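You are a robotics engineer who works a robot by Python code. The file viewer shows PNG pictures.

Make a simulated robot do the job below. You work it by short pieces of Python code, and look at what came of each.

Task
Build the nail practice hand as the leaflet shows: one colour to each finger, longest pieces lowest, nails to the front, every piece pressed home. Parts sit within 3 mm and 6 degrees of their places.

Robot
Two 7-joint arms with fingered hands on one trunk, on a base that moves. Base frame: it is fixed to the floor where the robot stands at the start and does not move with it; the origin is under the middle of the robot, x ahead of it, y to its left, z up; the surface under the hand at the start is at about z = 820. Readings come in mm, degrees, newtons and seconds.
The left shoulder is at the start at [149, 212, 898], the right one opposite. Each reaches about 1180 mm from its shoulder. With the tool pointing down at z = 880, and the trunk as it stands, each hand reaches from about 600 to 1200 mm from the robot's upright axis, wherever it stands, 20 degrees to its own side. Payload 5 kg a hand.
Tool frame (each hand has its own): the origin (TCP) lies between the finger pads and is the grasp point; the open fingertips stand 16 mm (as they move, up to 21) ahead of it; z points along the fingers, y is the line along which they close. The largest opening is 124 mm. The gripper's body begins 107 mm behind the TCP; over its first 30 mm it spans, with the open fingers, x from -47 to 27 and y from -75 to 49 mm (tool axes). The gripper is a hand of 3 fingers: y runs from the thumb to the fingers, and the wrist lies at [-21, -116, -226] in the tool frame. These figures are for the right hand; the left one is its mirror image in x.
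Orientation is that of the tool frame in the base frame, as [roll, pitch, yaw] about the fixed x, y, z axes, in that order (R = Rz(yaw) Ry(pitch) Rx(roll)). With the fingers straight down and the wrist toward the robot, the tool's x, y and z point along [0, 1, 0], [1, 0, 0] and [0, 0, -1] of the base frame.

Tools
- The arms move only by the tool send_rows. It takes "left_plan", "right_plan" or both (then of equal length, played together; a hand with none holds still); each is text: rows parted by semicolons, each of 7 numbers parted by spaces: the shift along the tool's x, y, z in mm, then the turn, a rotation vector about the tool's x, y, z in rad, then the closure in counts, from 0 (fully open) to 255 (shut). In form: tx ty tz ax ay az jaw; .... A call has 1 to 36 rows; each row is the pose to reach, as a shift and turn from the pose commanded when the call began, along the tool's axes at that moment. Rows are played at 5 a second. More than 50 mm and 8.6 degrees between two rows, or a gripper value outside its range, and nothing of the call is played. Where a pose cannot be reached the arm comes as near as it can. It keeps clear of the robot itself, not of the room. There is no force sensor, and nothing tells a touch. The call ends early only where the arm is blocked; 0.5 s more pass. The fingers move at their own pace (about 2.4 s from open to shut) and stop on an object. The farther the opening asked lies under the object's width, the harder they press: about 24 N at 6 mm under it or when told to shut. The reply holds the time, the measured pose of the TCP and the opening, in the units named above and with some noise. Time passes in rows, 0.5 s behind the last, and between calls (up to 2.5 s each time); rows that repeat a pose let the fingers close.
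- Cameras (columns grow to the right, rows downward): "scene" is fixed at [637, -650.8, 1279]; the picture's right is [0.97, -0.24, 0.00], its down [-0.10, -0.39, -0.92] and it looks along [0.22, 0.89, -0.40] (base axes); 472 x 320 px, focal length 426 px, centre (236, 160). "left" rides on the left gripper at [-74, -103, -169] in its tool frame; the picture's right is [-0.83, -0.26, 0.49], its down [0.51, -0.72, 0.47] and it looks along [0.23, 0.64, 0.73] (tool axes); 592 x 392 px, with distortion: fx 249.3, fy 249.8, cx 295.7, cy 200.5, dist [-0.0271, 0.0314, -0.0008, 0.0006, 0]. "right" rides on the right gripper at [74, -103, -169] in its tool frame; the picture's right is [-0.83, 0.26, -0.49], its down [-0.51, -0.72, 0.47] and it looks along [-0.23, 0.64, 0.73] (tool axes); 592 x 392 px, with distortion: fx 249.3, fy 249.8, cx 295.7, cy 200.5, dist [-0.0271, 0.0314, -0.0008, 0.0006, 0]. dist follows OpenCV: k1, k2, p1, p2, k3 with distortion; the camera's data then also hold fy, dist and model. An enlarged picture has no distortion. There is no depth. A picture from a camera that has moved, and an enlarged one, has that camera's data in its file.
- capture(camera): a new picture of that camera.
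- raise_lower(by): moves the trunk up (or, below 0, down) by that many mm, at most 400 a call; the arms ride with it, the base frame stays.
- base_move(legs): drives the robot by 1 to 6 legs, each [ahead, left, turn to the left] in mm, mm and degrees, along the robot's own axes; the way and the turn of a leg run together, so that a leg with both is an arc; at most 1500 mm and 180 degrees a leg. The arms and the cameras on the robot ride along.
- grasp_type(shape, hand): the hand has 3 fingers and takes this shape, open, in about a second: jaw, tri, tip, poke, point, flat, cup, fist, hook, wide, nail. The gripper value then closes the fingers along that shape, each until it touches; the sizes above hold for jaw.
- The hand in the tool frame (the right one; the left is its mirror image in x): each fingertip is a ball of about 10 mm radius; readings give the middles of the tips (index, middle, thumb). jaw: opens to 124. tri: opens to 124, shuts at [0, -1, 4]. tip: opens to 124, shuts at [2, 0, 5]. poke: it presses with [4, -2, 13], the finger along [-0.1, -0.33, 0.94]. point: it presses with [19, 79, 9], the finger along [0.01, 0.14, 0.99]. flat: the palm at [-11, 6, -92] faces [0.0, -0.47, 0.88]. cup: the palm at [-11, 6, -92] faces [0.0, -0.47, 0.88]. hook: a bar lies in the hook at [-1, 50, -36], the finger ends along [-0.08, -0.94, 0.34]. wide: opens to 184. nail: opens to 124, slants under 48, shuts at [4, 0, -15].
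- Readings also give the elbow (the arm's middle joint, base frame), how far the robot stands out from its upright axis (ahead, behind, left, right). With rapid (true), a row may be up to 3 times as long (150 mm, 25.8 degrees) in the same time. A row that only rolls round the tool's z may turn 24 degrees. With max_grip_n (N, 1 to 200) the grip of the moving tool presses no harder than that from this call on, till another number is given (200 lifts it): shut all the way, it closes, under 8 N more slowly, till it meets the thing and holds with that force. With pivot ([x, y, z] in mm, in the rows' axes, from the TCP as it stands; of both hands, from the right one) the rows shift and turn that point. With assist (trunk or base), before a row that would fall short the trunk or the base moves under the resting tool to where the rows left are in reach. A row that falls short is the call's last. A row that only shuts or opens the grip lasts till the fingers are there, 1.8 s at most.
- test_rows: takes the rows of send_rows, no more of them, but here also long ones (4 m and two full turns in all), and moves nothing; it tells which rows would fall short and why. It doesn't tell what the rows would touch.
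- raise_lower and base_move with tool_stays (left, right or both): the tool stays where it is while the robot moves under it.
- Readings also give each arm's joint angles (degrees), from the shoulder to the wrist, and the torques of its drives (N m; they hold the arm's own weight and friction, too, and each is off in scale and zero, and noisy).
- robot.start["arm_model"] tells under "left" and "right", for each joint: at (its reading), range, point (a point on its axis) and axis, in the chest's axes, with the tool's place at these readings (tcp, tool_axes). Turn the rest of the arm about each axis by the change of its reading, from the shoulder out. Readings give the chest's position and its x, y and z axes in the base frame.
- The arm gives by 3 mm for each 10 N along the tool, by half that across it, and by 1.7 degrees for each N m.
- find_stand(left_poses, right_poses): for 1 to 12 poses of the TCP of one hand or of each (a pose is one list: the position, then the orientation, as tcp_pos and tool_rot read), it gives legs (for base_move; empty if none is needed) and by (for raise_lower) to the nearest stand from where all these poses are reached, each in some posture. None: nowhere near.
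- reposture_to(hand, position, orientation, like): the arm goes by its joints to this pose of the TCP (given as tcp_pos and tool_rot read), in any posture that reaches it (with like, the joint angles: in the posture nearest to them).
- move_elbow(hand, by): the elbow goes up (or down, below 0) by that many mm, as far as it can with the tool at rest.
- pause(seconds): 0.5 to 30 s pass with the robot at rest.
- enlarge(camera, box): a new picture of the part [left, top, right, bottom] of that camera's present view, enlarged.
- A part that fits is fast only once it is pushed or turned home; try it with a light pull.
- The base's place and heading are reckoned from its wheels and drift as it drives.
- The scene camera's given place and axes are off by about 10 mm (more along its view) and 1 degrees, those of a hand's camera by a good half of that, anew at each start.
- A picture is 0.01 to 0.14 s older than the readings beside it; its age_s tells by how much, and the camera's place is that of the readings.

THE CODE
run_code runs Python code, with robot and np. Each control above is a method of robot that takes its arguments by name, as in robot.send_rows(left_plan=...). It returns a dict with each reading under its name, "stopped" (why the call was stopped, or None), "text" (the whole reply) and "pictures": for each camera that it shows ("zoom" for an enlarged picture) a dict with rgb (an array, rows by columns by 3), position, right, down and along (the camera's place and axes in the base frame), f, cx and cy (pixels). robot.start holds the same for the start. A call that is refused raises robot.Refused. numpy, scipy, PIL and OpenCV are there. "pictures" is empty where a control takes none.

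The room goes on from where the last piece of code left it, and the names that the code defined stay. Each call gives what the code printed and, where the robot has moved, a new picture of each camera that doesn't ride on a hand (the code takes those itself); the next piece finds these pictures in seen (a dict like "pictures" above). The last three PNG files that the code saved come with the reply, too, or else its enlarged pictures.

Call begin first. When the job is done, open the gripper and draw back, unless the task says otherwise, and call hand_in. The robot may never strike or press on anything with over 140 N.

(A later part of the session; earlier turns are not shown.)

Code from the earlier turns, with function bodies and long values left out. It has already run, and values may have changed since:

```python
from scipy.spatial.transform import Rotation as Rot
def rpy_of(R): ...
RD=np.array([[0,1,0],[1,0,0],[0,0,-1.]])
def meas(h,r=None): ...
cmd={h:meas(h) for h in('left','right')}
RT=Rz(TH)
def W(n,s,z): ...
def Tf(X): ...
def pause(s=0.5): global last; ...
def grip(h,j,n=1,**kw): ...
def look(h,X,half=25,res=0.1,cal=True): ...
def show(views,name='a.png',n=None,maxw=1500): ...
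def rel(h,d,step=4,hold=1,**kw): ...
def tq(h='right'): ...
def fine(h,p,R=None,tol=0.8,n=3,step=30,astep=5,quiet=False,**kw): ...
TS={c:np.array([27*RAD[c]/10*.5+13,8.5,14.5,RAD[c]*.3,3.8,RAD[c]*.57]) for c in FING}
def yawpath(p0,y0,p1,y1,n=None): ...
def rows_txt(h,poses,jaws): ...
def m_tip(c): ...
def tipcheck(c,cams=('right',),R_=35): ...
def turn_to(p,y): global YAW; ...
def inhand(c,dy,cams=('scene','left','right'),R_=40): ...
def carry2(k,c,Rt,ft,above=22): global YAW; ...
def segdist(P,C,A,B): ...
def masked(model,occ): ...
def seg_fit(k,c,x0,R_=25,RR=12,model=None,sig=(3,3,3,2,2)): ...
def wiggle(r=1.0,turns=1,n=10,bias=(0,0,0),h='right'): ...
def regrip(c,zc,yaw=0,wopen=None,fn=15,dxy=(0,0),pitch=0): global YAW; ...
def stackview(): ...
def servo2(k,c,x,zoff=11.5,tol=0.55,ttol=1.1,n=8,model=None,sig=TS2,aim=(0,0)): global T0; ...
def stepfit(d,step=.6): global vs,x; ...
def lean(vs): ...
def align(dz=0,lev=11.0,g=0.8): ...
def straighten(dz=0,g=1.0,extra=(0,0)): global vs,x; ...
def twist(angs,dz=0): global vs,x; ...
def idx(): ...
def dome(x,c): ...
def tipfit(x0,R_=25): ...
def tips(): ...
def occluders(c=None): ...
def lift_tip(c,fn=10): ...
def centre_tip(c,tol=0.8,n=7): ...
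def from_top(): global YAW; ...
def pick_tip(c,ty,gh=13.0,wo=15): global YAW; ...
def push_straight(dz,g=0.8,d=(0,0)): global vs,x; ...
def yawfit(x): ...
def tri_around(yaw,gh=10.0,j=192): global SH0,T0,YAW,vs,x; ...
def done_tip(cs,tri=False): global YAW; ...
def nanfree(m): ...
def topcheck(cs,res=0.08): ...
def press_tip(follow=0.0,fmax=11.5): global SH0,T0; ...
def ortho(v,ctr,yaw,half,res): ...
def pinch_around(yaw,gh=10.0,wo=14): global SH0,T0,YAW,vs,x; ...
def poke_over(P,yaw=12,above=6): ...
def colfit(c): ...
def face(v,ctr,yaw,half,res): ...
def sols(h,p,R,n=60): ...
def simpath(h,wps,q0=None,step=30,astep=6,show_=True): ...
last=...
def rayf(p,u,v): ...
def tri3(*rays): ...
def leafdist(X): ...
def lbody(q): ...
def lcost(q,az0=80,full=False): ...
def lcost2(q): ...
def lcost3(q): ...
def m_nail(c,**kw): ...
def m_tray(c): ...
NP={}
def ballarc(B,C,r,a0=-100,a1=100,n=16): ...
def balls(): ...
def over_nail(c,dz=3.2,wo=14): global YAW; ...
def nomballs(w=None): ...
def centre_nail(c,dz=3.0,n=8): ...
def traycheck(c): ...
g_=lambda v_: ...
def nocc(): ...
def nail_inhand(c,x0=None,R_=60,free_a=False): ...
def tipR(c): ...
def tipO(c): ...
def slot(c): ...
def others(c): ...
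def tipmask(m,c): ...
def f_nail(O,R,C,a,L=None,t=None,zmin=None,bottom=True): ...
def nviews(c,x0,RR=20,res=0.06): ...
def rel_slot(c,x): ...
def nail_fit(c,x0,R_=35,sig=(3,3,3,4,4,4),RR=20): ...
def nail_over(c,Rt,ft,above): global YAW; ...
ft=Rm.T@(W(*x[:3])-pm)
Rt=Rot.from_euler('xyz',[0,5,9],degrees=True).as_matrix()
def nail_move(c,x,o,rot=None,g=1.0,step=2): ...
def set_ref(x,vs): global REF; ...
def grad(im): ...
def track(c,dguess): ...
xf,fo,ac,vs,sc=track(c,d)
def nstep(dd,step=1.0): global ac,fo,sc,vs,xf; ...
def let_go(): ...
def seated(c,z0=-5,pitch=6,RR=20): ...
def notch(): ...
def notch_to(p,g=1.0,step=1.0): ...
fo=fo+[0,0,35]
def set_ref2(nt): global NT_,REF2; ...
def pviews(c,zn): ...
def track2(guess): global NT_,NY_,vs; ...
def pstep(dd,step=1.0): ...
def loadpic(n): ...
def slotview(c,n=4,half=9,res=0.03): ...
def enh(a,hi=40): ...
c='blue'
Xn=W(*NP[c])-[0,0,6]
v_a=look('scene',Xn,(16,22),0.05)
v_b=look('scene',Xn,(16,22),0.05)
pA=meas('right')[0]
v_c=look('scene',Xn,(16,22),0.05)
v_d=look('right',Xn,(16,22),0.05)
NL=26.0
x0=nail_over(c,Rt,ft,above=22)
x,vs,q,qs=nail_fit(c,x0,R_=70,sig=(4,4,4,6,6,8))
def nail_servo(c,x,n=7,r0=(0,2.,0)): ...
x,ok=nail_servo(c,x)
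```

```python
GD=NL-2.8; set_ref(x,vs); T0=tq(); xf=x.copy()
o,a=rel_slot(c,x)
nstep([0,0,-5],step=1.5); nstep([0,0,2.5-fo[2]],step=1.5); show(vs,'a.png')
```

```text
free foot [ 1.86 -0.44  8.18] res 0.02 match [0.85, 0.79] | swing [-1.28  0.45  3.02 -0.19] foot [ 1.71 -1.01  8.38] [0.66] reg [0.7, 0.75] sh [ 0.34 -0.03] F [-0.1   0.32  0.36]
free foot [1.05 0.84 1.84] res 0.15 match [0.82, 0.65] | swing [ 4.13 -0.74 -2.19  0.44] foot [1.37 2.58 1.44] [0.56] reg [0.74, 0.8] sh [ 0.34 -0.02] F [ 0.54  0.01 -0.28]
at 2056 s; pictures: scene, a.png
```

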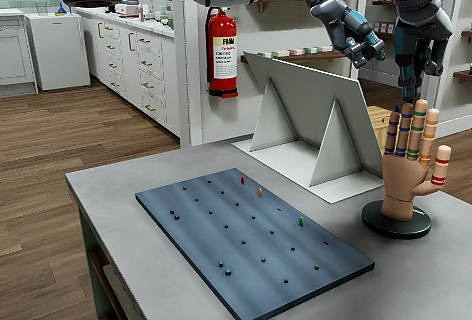

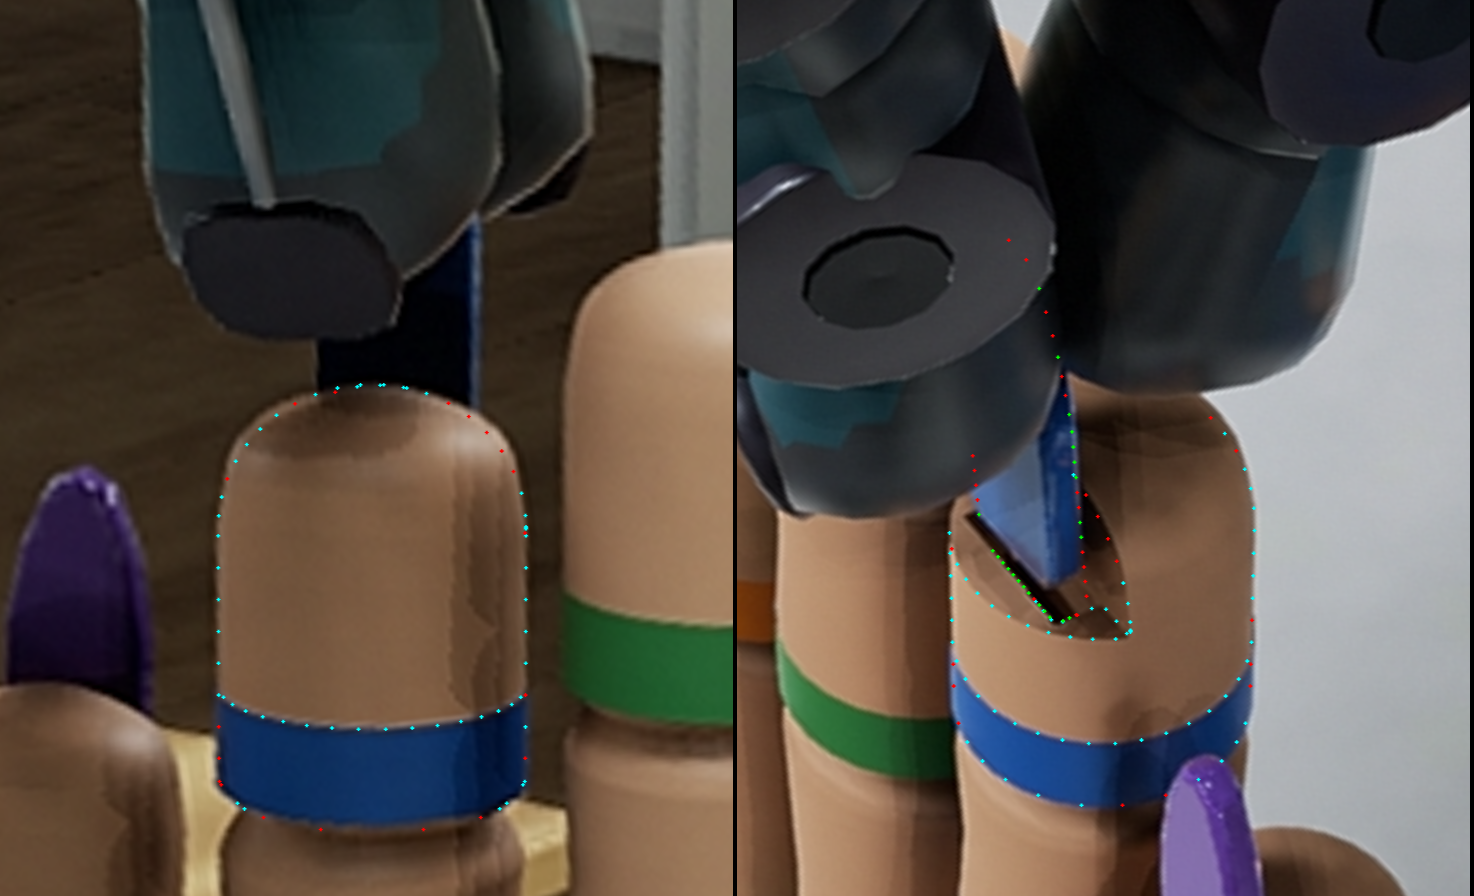

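```python
def nalign(tx=-0.4,n=5):
    for i in range(n):
        e=np.array([tx-fo[0],-fo[1],0])
        if abs(e[0])<0.45 and abs(e[1])<0.5: return True
        if min(sc)<0.5 or np.abs(e).max()>4: print('POOR'); return False
        nstep(e*0.7)
    return False
print(nalign()); show([v['rgb'] for v in vs],'a.png')
```

```text
free foot [0.32 0.05 1.96] res 0.13 match [0.87, 0.7] | swing [-1.74  0.55  1.77 -0.19] foot [ 0.12 -0.68  2.18] [0.65] reg [0.73, 0.84] sh [ 0.34 -0.02] F [-2.58 -1.02  1.64]
free foot [-0.25  0.79  2.  ] res 0.17 match [0.86, 0.67] | swing [-1.13  0.14  2.   -0.16] foot [-0.29  0.3   2.17] [0.46] reg [0.7, 0.8] sh [0.3  0.02] F [-0.5   0.35  1.12]
free foot [-0.29 -0.68  2.03] res 0.12 match [0.86, 0.69] | swing [-1.51  0.03  4.   -0.2 ] foot [-0.26 -1.36  2.25] [0.61] reg [0.71, 0.8] sh [0.3  0.03] F [-1.22 -0.47  0.87]
free foot [-0.56 -0.09  2.02] res 0.16 match [0.85, 0.66] | swing [-1.85 -0.66  2.17 -0.16] foot [-0.27 -0.86  2.18] [0.58] reg [0.74, 0.78] sh [0.15 0.09] F [-0.07 -0.05  0.62]
True
at 2060 s; pictures: scene, a.png
```

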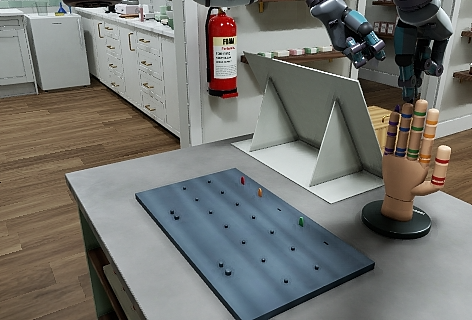

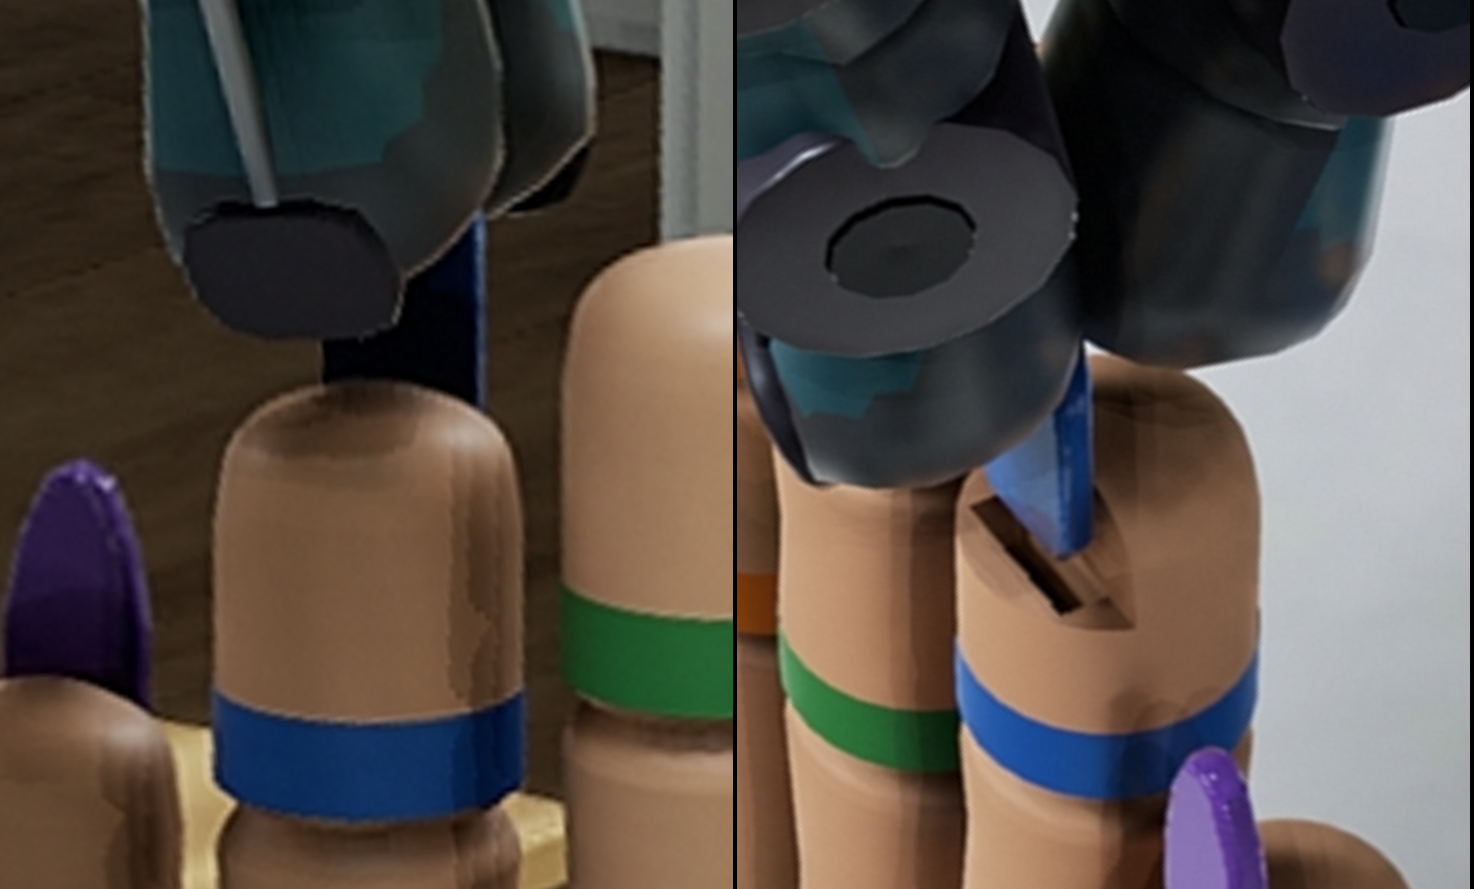

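```python
nstep([0.1,0.2,-2.0]); nstep([0,0,-1.5]); show([v['rgb'] for v in vs],'a.png')
```

```text
free foot [-0.46  0.12 -0.37] res 0.19 match [0.86, 0.62] | swing [-0.1  -0.93 -0.03  0.01] foot [-0.09  0.08 -0.39] [0.48] reg [0.75, 0.79] sh [0.21 0.11] F [ 2.13  0.47 -0.77]
free foot [-0.39  0.13 -2.79] res 0.22 match [0.84, 0.59] | swing [ 0.   -0.27  1.46  0.02] foot [-0.28  0.11 -2.81] [0.4] reg [0.72, 0.76] sh [0.23 0.07] F [ 0.22  0.67 -0.29]
at 2063 s; pictures: scene, a.png
```

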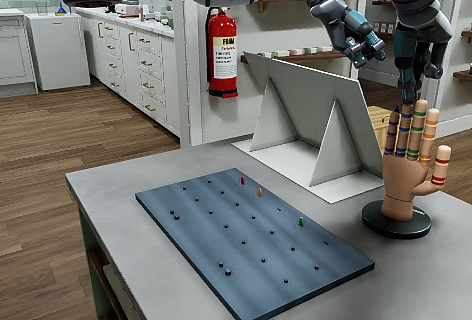

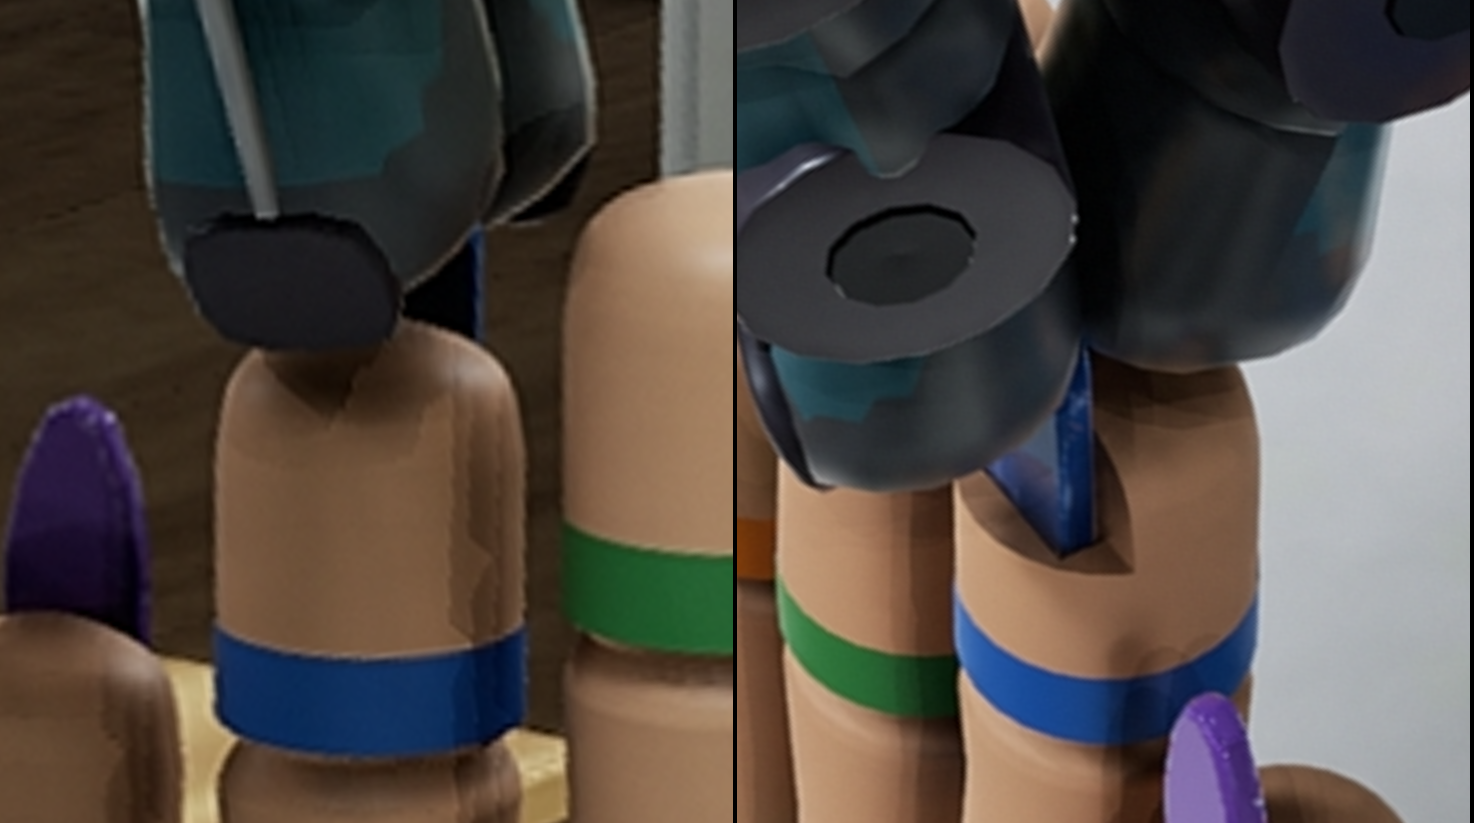

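```python
nstep([0,0,-1.7]); nstep([0,0,-1.5]); show([v['rgb'] for v in vs],'a.png')
```

```text
free foot [-0.36  0.09 -3.94] res 0.24 match [0.82, 0.58] | swing [-0.07 -0.82  0.59  0.01] foot [-0.02  0.05 -3.97] [0.44] reg [0.75, 0.8] sh [0.21 0.04] F [-0.3   0.12  0.58]
free foot [-0.31  0.1  -5.  ] res 0.23 match [0.81, 0.57] | swing [ 0.   -0.07  1.92 -0.01] foot [-0.28  0.07 -4.99] [0.39] reg [0.77, 0.81] sh [0.21 0.04] F [-1.11 -0.19  0.93]
at 2065 s; pictures: scene, a.png
```

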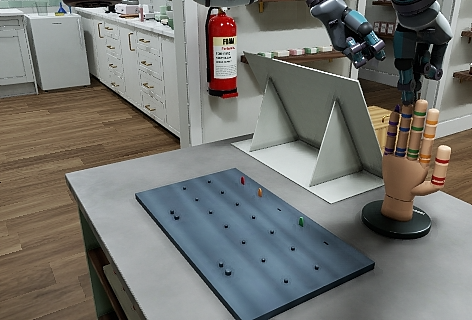

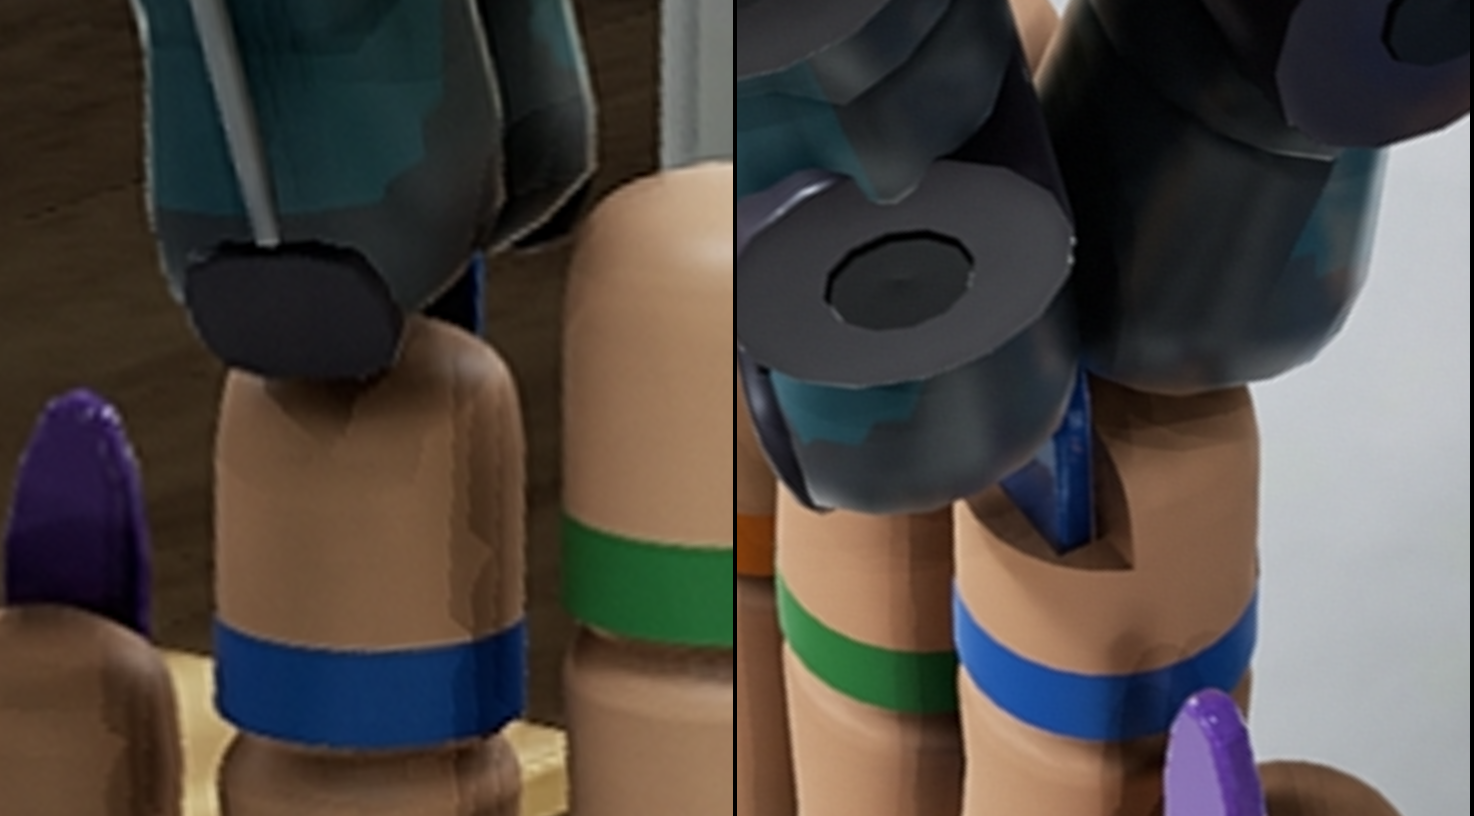

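```python
nstep([0,0,-2.0]); v1=[v['rgb'] for v in vs]; nstep([0,0,-2.0]); show([v['rgb'] for v in vs],'a.png')
```

```text
free foot [-0.01  0.15 -5.55] res 0.26 match [0.77, 0.51] | swing [0.16 0.64 0.66 0.04] foot [-0.27  0.2  -5.58] [0.47] reg [0.75, 0.76] sh [ 0.24 -0.05] F [-0.54  0.73  2.52]
free foot [-0.37  0.23 -5.83] res 0.23 match [0.74, 0.51] | swing [-0.07 -0.55  0.89  0.  ] foot [-0.14  0.18 -5.84] [0.47] reg [0.78, 0.78] sh [ 0.11 -0.11] F [0.71 0.96 5.56]
at 2068 s; pictures: scene, a.png
```

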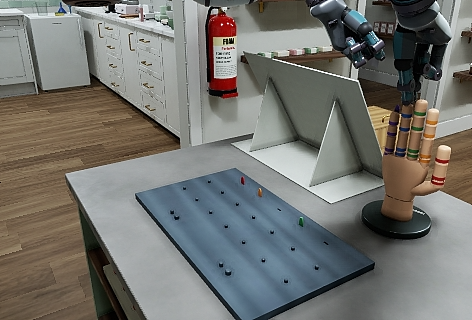

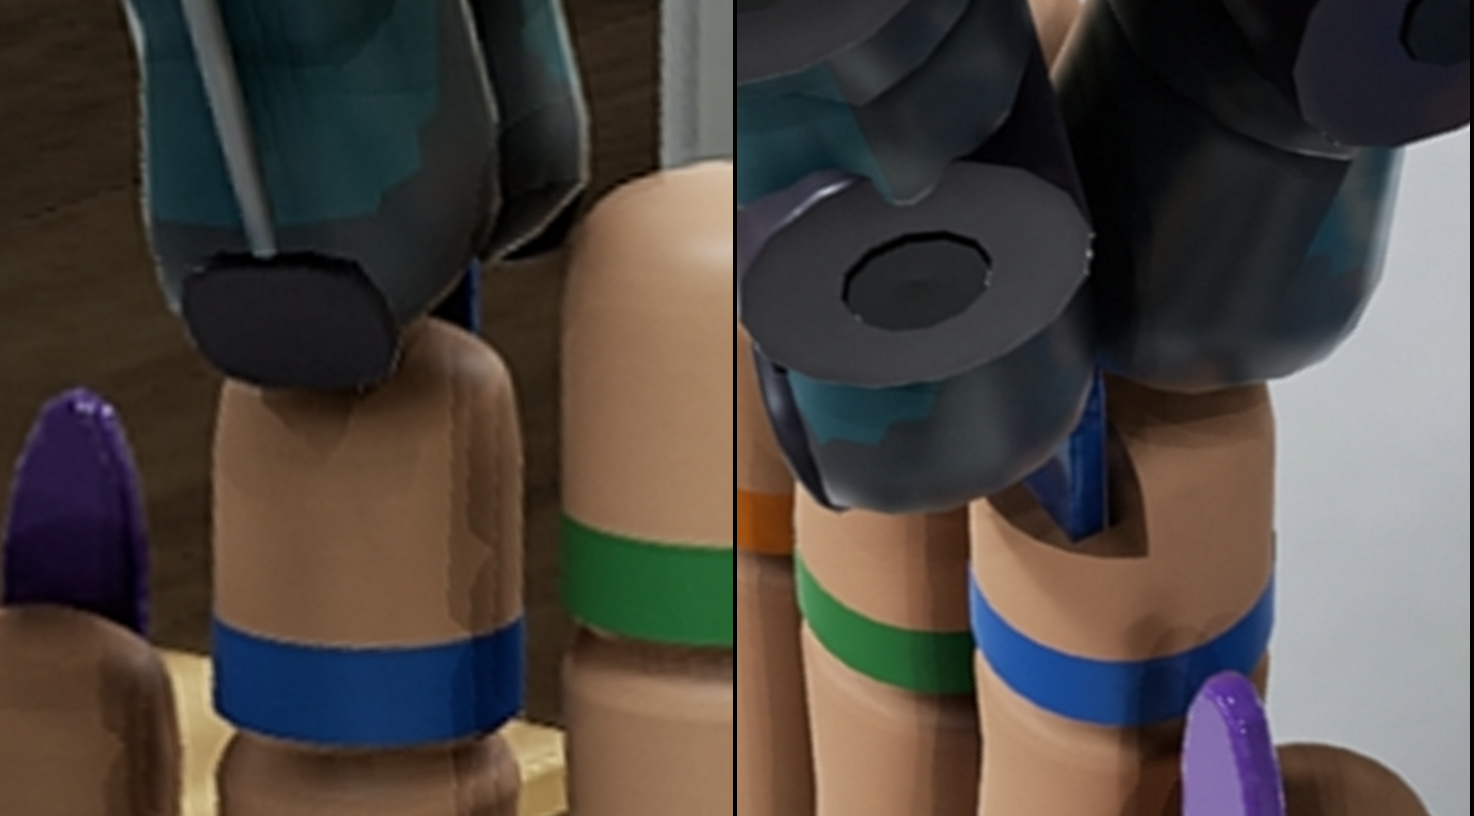

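```python
nstep([0,0,-2.2]); v1=[v['rgb'] for v in vs]; show(v1,'a.png')
nstep([0,0,4.0],step=2); nstep([0,0,2.0],step=2); show([v['rgb'] for v in vs],'b.png')
```

```text
free foot [-0.5   0.13 -6.09] res 0.25 match [0.72, 0.51] | swing [-0.03 -0.59  0.17  0.03] foot [-0.26  0.12 -6.14] [0.59] reg [0.72, 0.81] sh [ 0.29 -0.04] F [0.74 1.02 8.09]
free foot [-0.42  0.15 -5.59] res 0.26 match [0.78, 0.49] | swing [ 0.01 -0.44  0.07  0.05] foot [-0.24  0.16 -5.65] [0.59] reg [0.73, 0.79] sh [ 0.33 -0.05] F [-0.72  0.17  3.21]
free foot [-0.44  0.1  -5.28] res 0.21 match [0.78, 0.5] | swing [ 0.08 -0.35 -0.55  0.09] foot [-0.3   0.14 -5.37] [0.53] reg [0.78, 0.82] sh [ 0.34 -0.09] F [-0.34  0.71  0.88]
at 2072 s; pictures: scene, a.png, b.png
```

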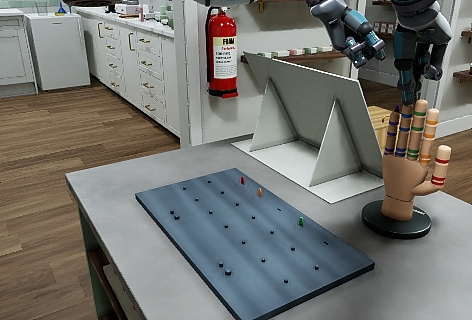

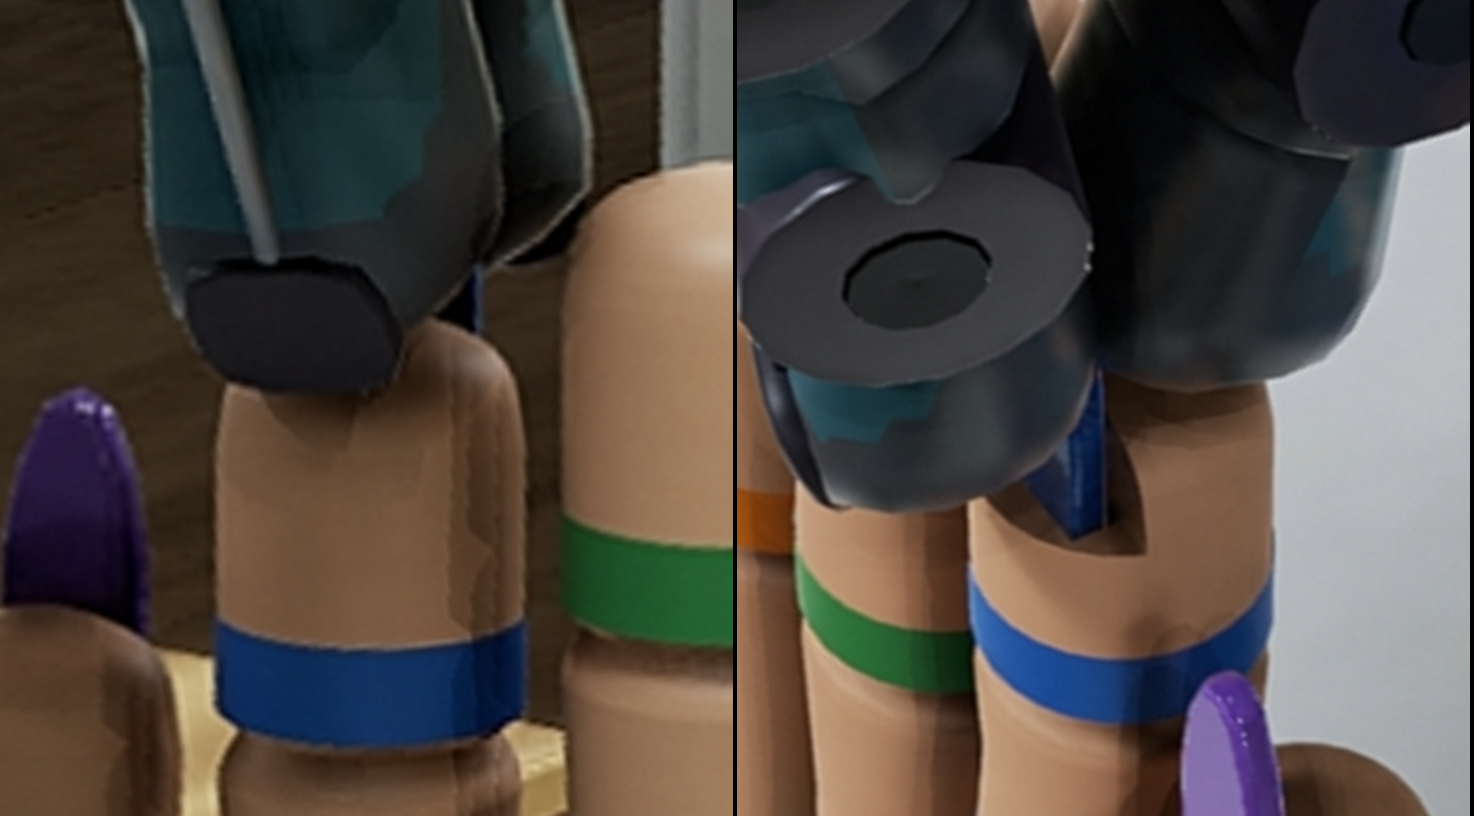

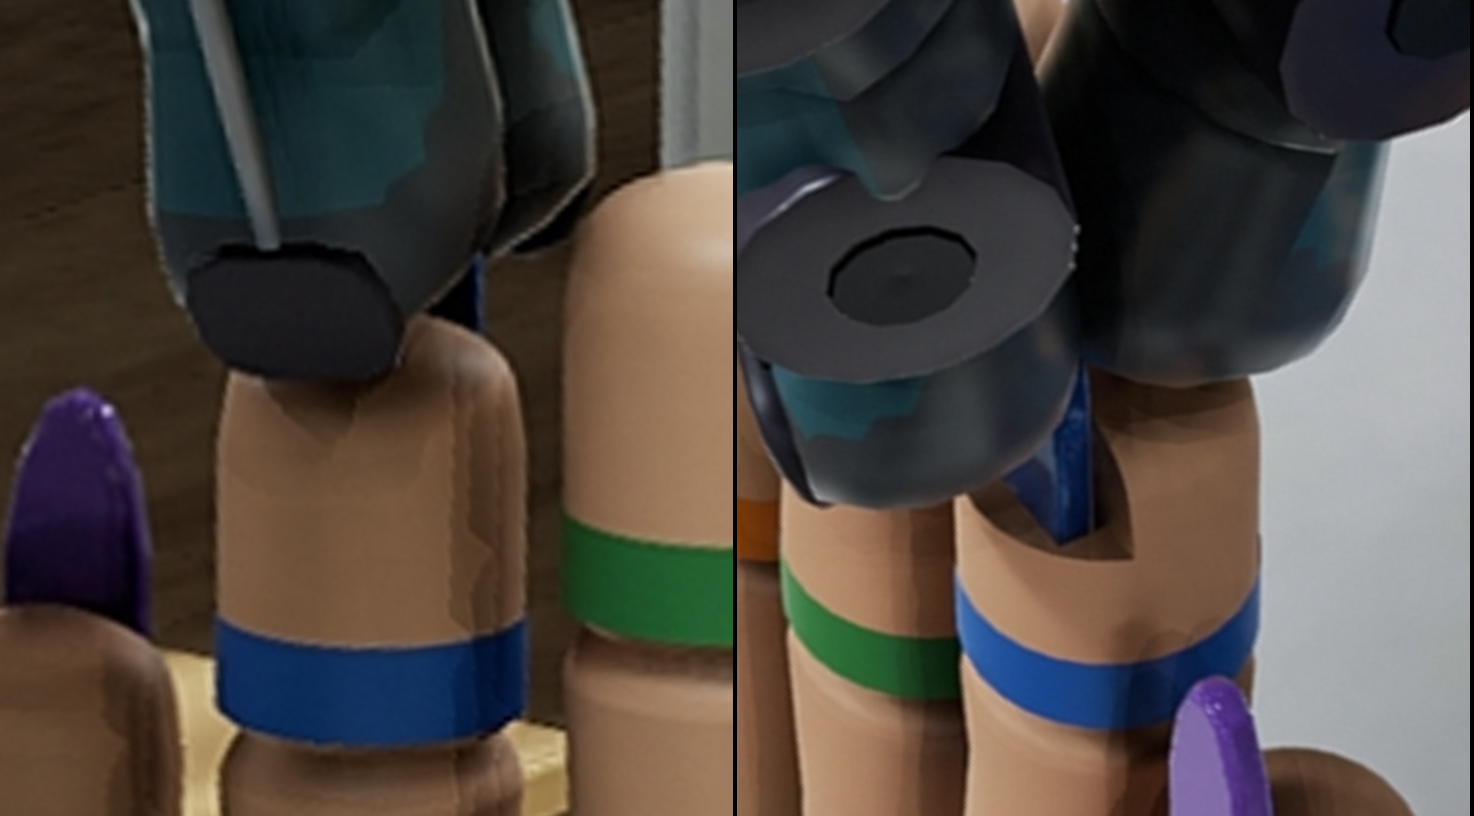

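```python
nstep([0,0,1.0]); nstep([0,0,1.0]);  show([v['rgb'] for v in vs],'b.png')
```

```text
free foot [-0.32  0.26 -5.05] res 0.18 match [0.79, 0.52] | swing [-0.16 -0.87  2.27 -0.04] foot [ 0.03  0.16 -5.02] [0.5] reg [0.69, 0.8] sh [ 0.29 -0.44] F [-2.61 -0.82 -0.62]
free foot [-0.31  0.19 -4.94] res 0.22 match [0.76, 0.52] | swing [-0.11 -0.71  2.11 -0.02] foot [-0.02  0.11 -4.93] [0.47] reg [0.73, 0.79] sh [ 0.49 -0.51] F [-2.2  -1.07 -1.3 ]
at 2074 s; pictures: scene, b.png
```

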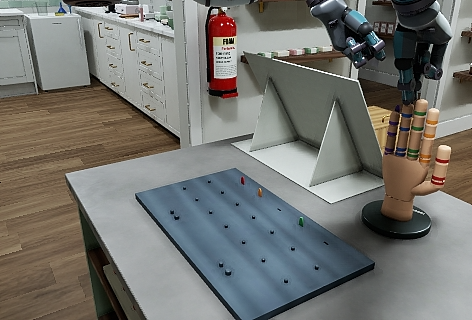

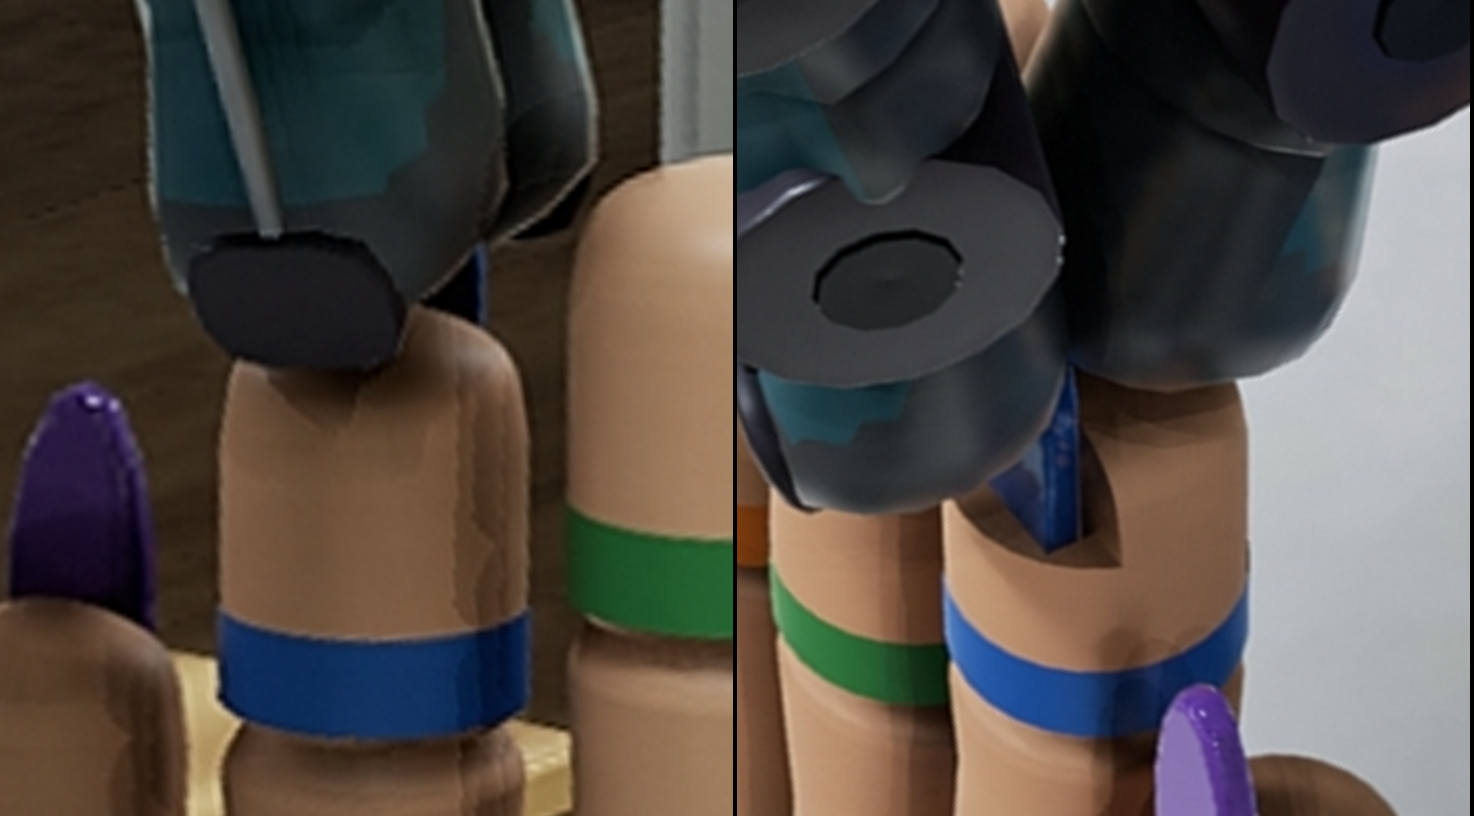

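```python
nstep([0,0,-2.0]); let_go()
y,top,vs=seated(c,z0=-5,pitch=0); show(vs,'a.png')
y,top,vs=seated('purple',z0=-5,pitch=0)
```

```text
free foot [-0.51  0.17 -5.39] res 0.21 match [0.77, 0.51] | swing [-0.2  -1.16  2.21 -0.02] foot [-0.03  0.06 -5.38] [0.53] reg [0.73, 0.76] sh [ 0.06 -0.09] F [-0.29 -0.19  1.78]
w 13.2
blue at mouth [0.14 0.09] depth 5.0057071029032265 rot [ 1.03 -0.37  2.65] top [ 0.02 -0.29 20.99] q [0.78, 0.73] [0.85, 0.97]
purple at mouth [0.08 0.07] depth 4.940011387871327 rot [1.96 0.24 1.91] top [ 0.18 -0.65 21.05] q [0.68, 0.75] [0.95, 0.91]
at 2086 s; pictures: scene, a.png
```

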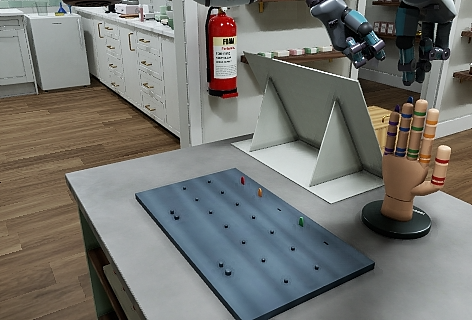

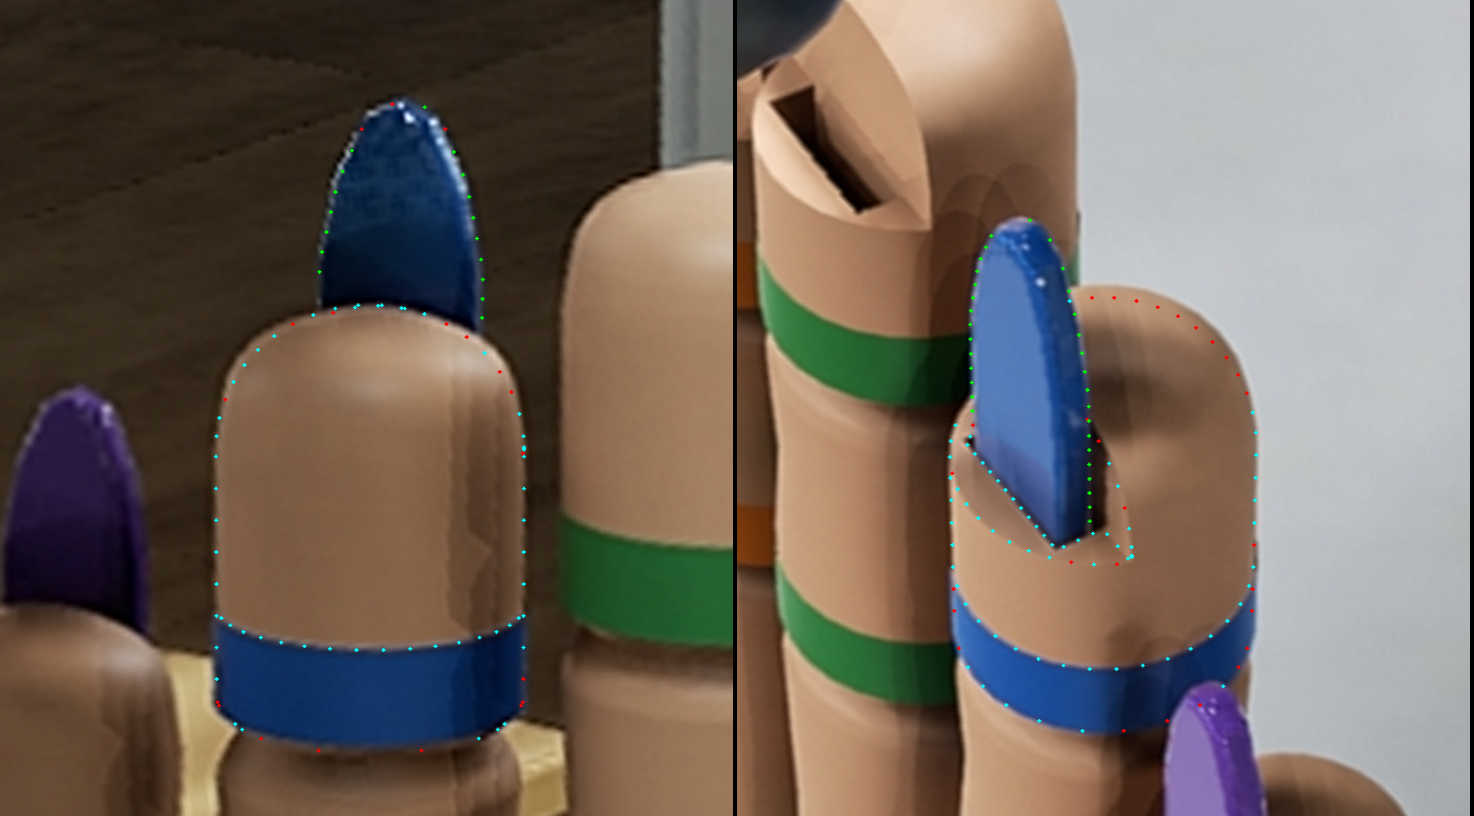

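```python
print(last['right_fingertips'], last['right_grip_width'])
pm,Rm=meas('right'); print(Tf(pm), rpy_of(RT.T@Rm@RD), Tf(cmd['right'][0]))
HB=(cmd['right'][0]-[0,0,35],cmd['right'][1])   # pose that held the blue nail at the floor
print('TCP rel. slot',tipR(c).T@(HB[0]-slot(c)), tipR(c).T@(pm-[0,0,35]-slot(c)))
show([look(h,W(1085,-335,1090),(70,70),0.2) for h in('scene','left')],'a.png')
```

```text
[[2.3, 16.9, 6.9], [-12.1, -5.0, -57.1], [0.2, -17.7, 3.0]] 13.2
[1083.3  -316.65 1114.6 ] [-0.3  0.6  4.5] [1084.52 -316.66 1111.97]
TCP rel. slot [ 1.19  0.01 22.95] [ 0.02  0.36 25.58]
at 2086 s; pictures: a.png
```

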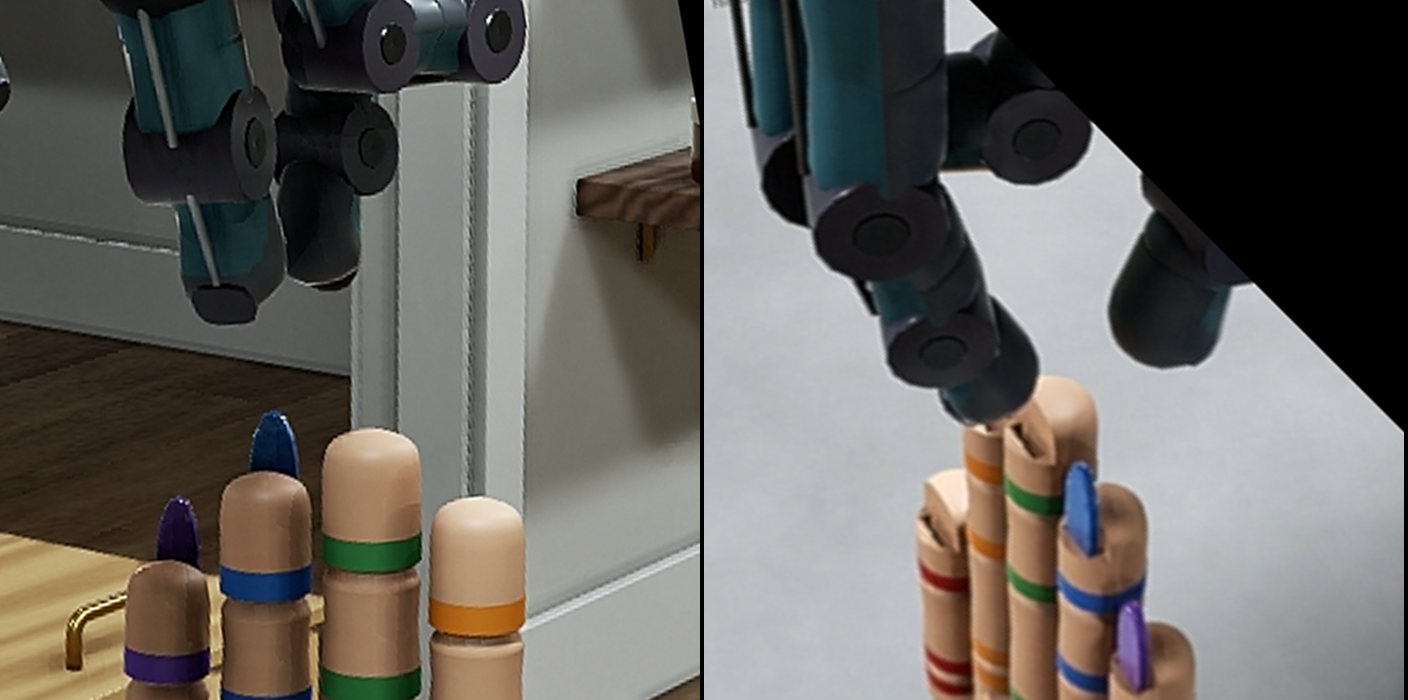

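```python
RELB=tipR('blue').T@HB[1]; PB=np.array([0.3,0.4,25.6])
c='purple'; R=tipR(c)@RELB; t=slot(c)+tipR(c)@PB
fine('right',np.r_[t[:2],1110],R,step=8,n=2,tol=1.0)
fine('right',t+[0,0,18],R,step=6,n=2,tol=1.0)
fine('right',t,R,step=3,n=3,tol=0.8)
vs=[look(h,slot(c)+[0,0,20],(28,24),0.08) for h in('scene','left')]; show(vs,'a.png')
```

```text
right at [1078.14 -295.9  1109.7 ] miss [ 0.43 -0.17 -0.3 ] rot [ 0.01 -0.11  0.  ] w 13.2 n 2
right at [1077.45 -296.11 1078.7 ] miss [-0.26 -0.38  1.01] rot [ 0.01 -0.11  0.  ] w 13.2 n 2
right at [1078.19 -293.3  1059.  ] miss [ 0.47  2.42 -0.69] rot [ 0.11 -0.11  0.2 ] w 13.2 n 3
at 2099 s; pictures: scene, a.png
```

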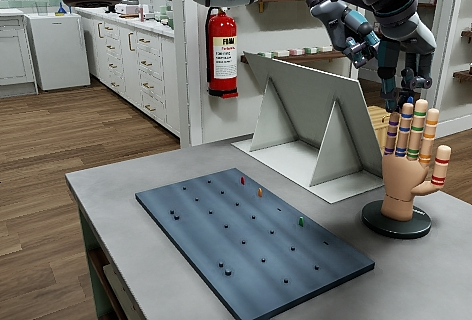

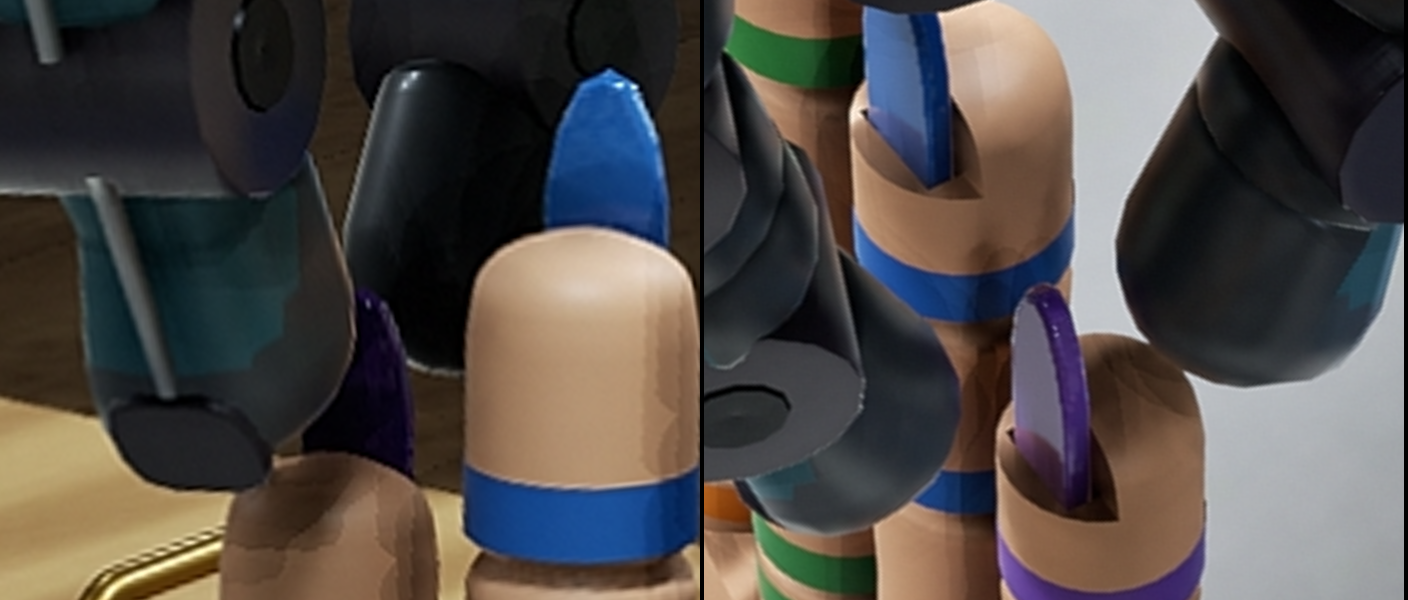

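```python
rel('right',Tf(tipR(c)@[0,-2.5,0.3]),step=1.5,quiet=True); pause(.5)
for i in range(2): pause(.5); print(tipR(c).T@(meas('right')[0]-slot(c)))
vs=[look(h,slot(c)+[0,0,20],(28,24),0.08) for h in('scene','left')]; show(vs,'a.png')
```

```text
[ 1.97 -0.02 25.31]
[ 1.97 -0.02 25.31]
at 2102 s; pictures: scene, a.png
```

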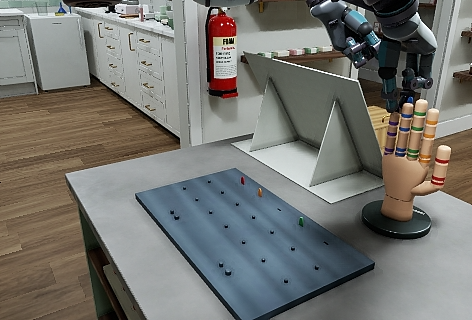

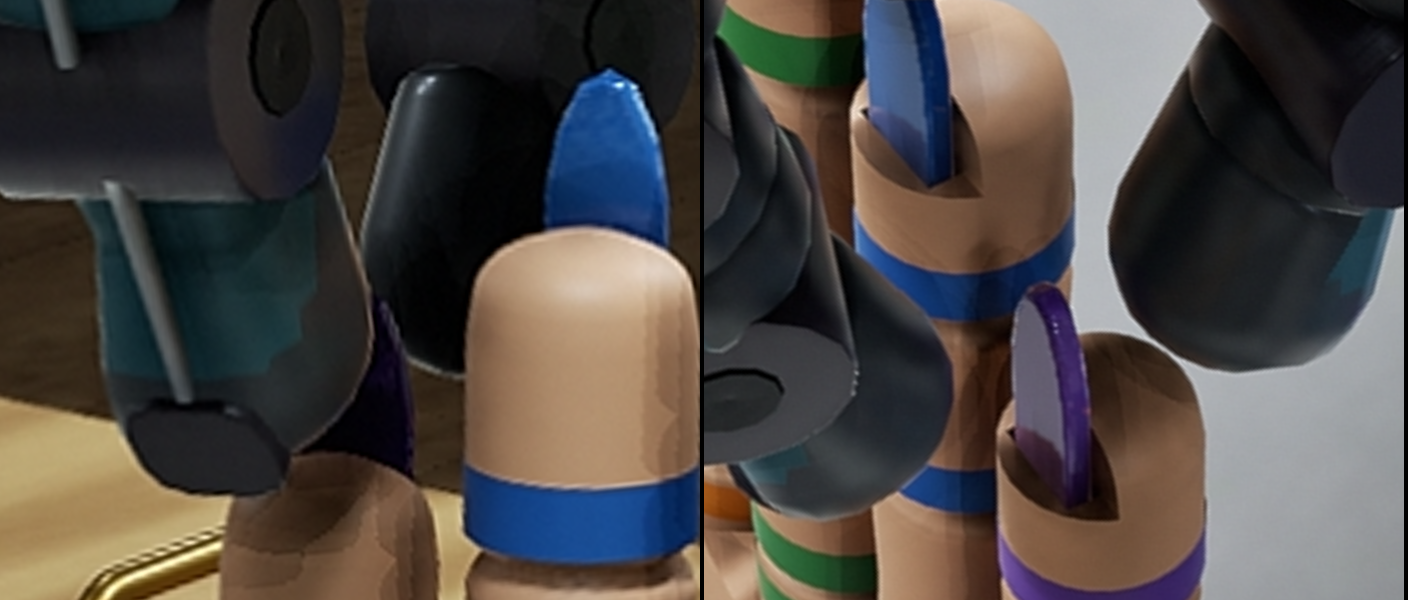

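```python
rel('right',Tf(tipR(c)@[-1.3,-1.2,0.0]),step=1.0,quiet=True); pause(.5)
print(tipR(c).T@(meas('right')[0]-slot(c)))
vs=[look(h,slot(c)+[0,0,20],(28,24),0.08) for h in('scene','left')]; show(vs,'a.png')
```

```text
[-0.85 -2.33 25.41]
at 2103 s; pictures: scene, a.png
```

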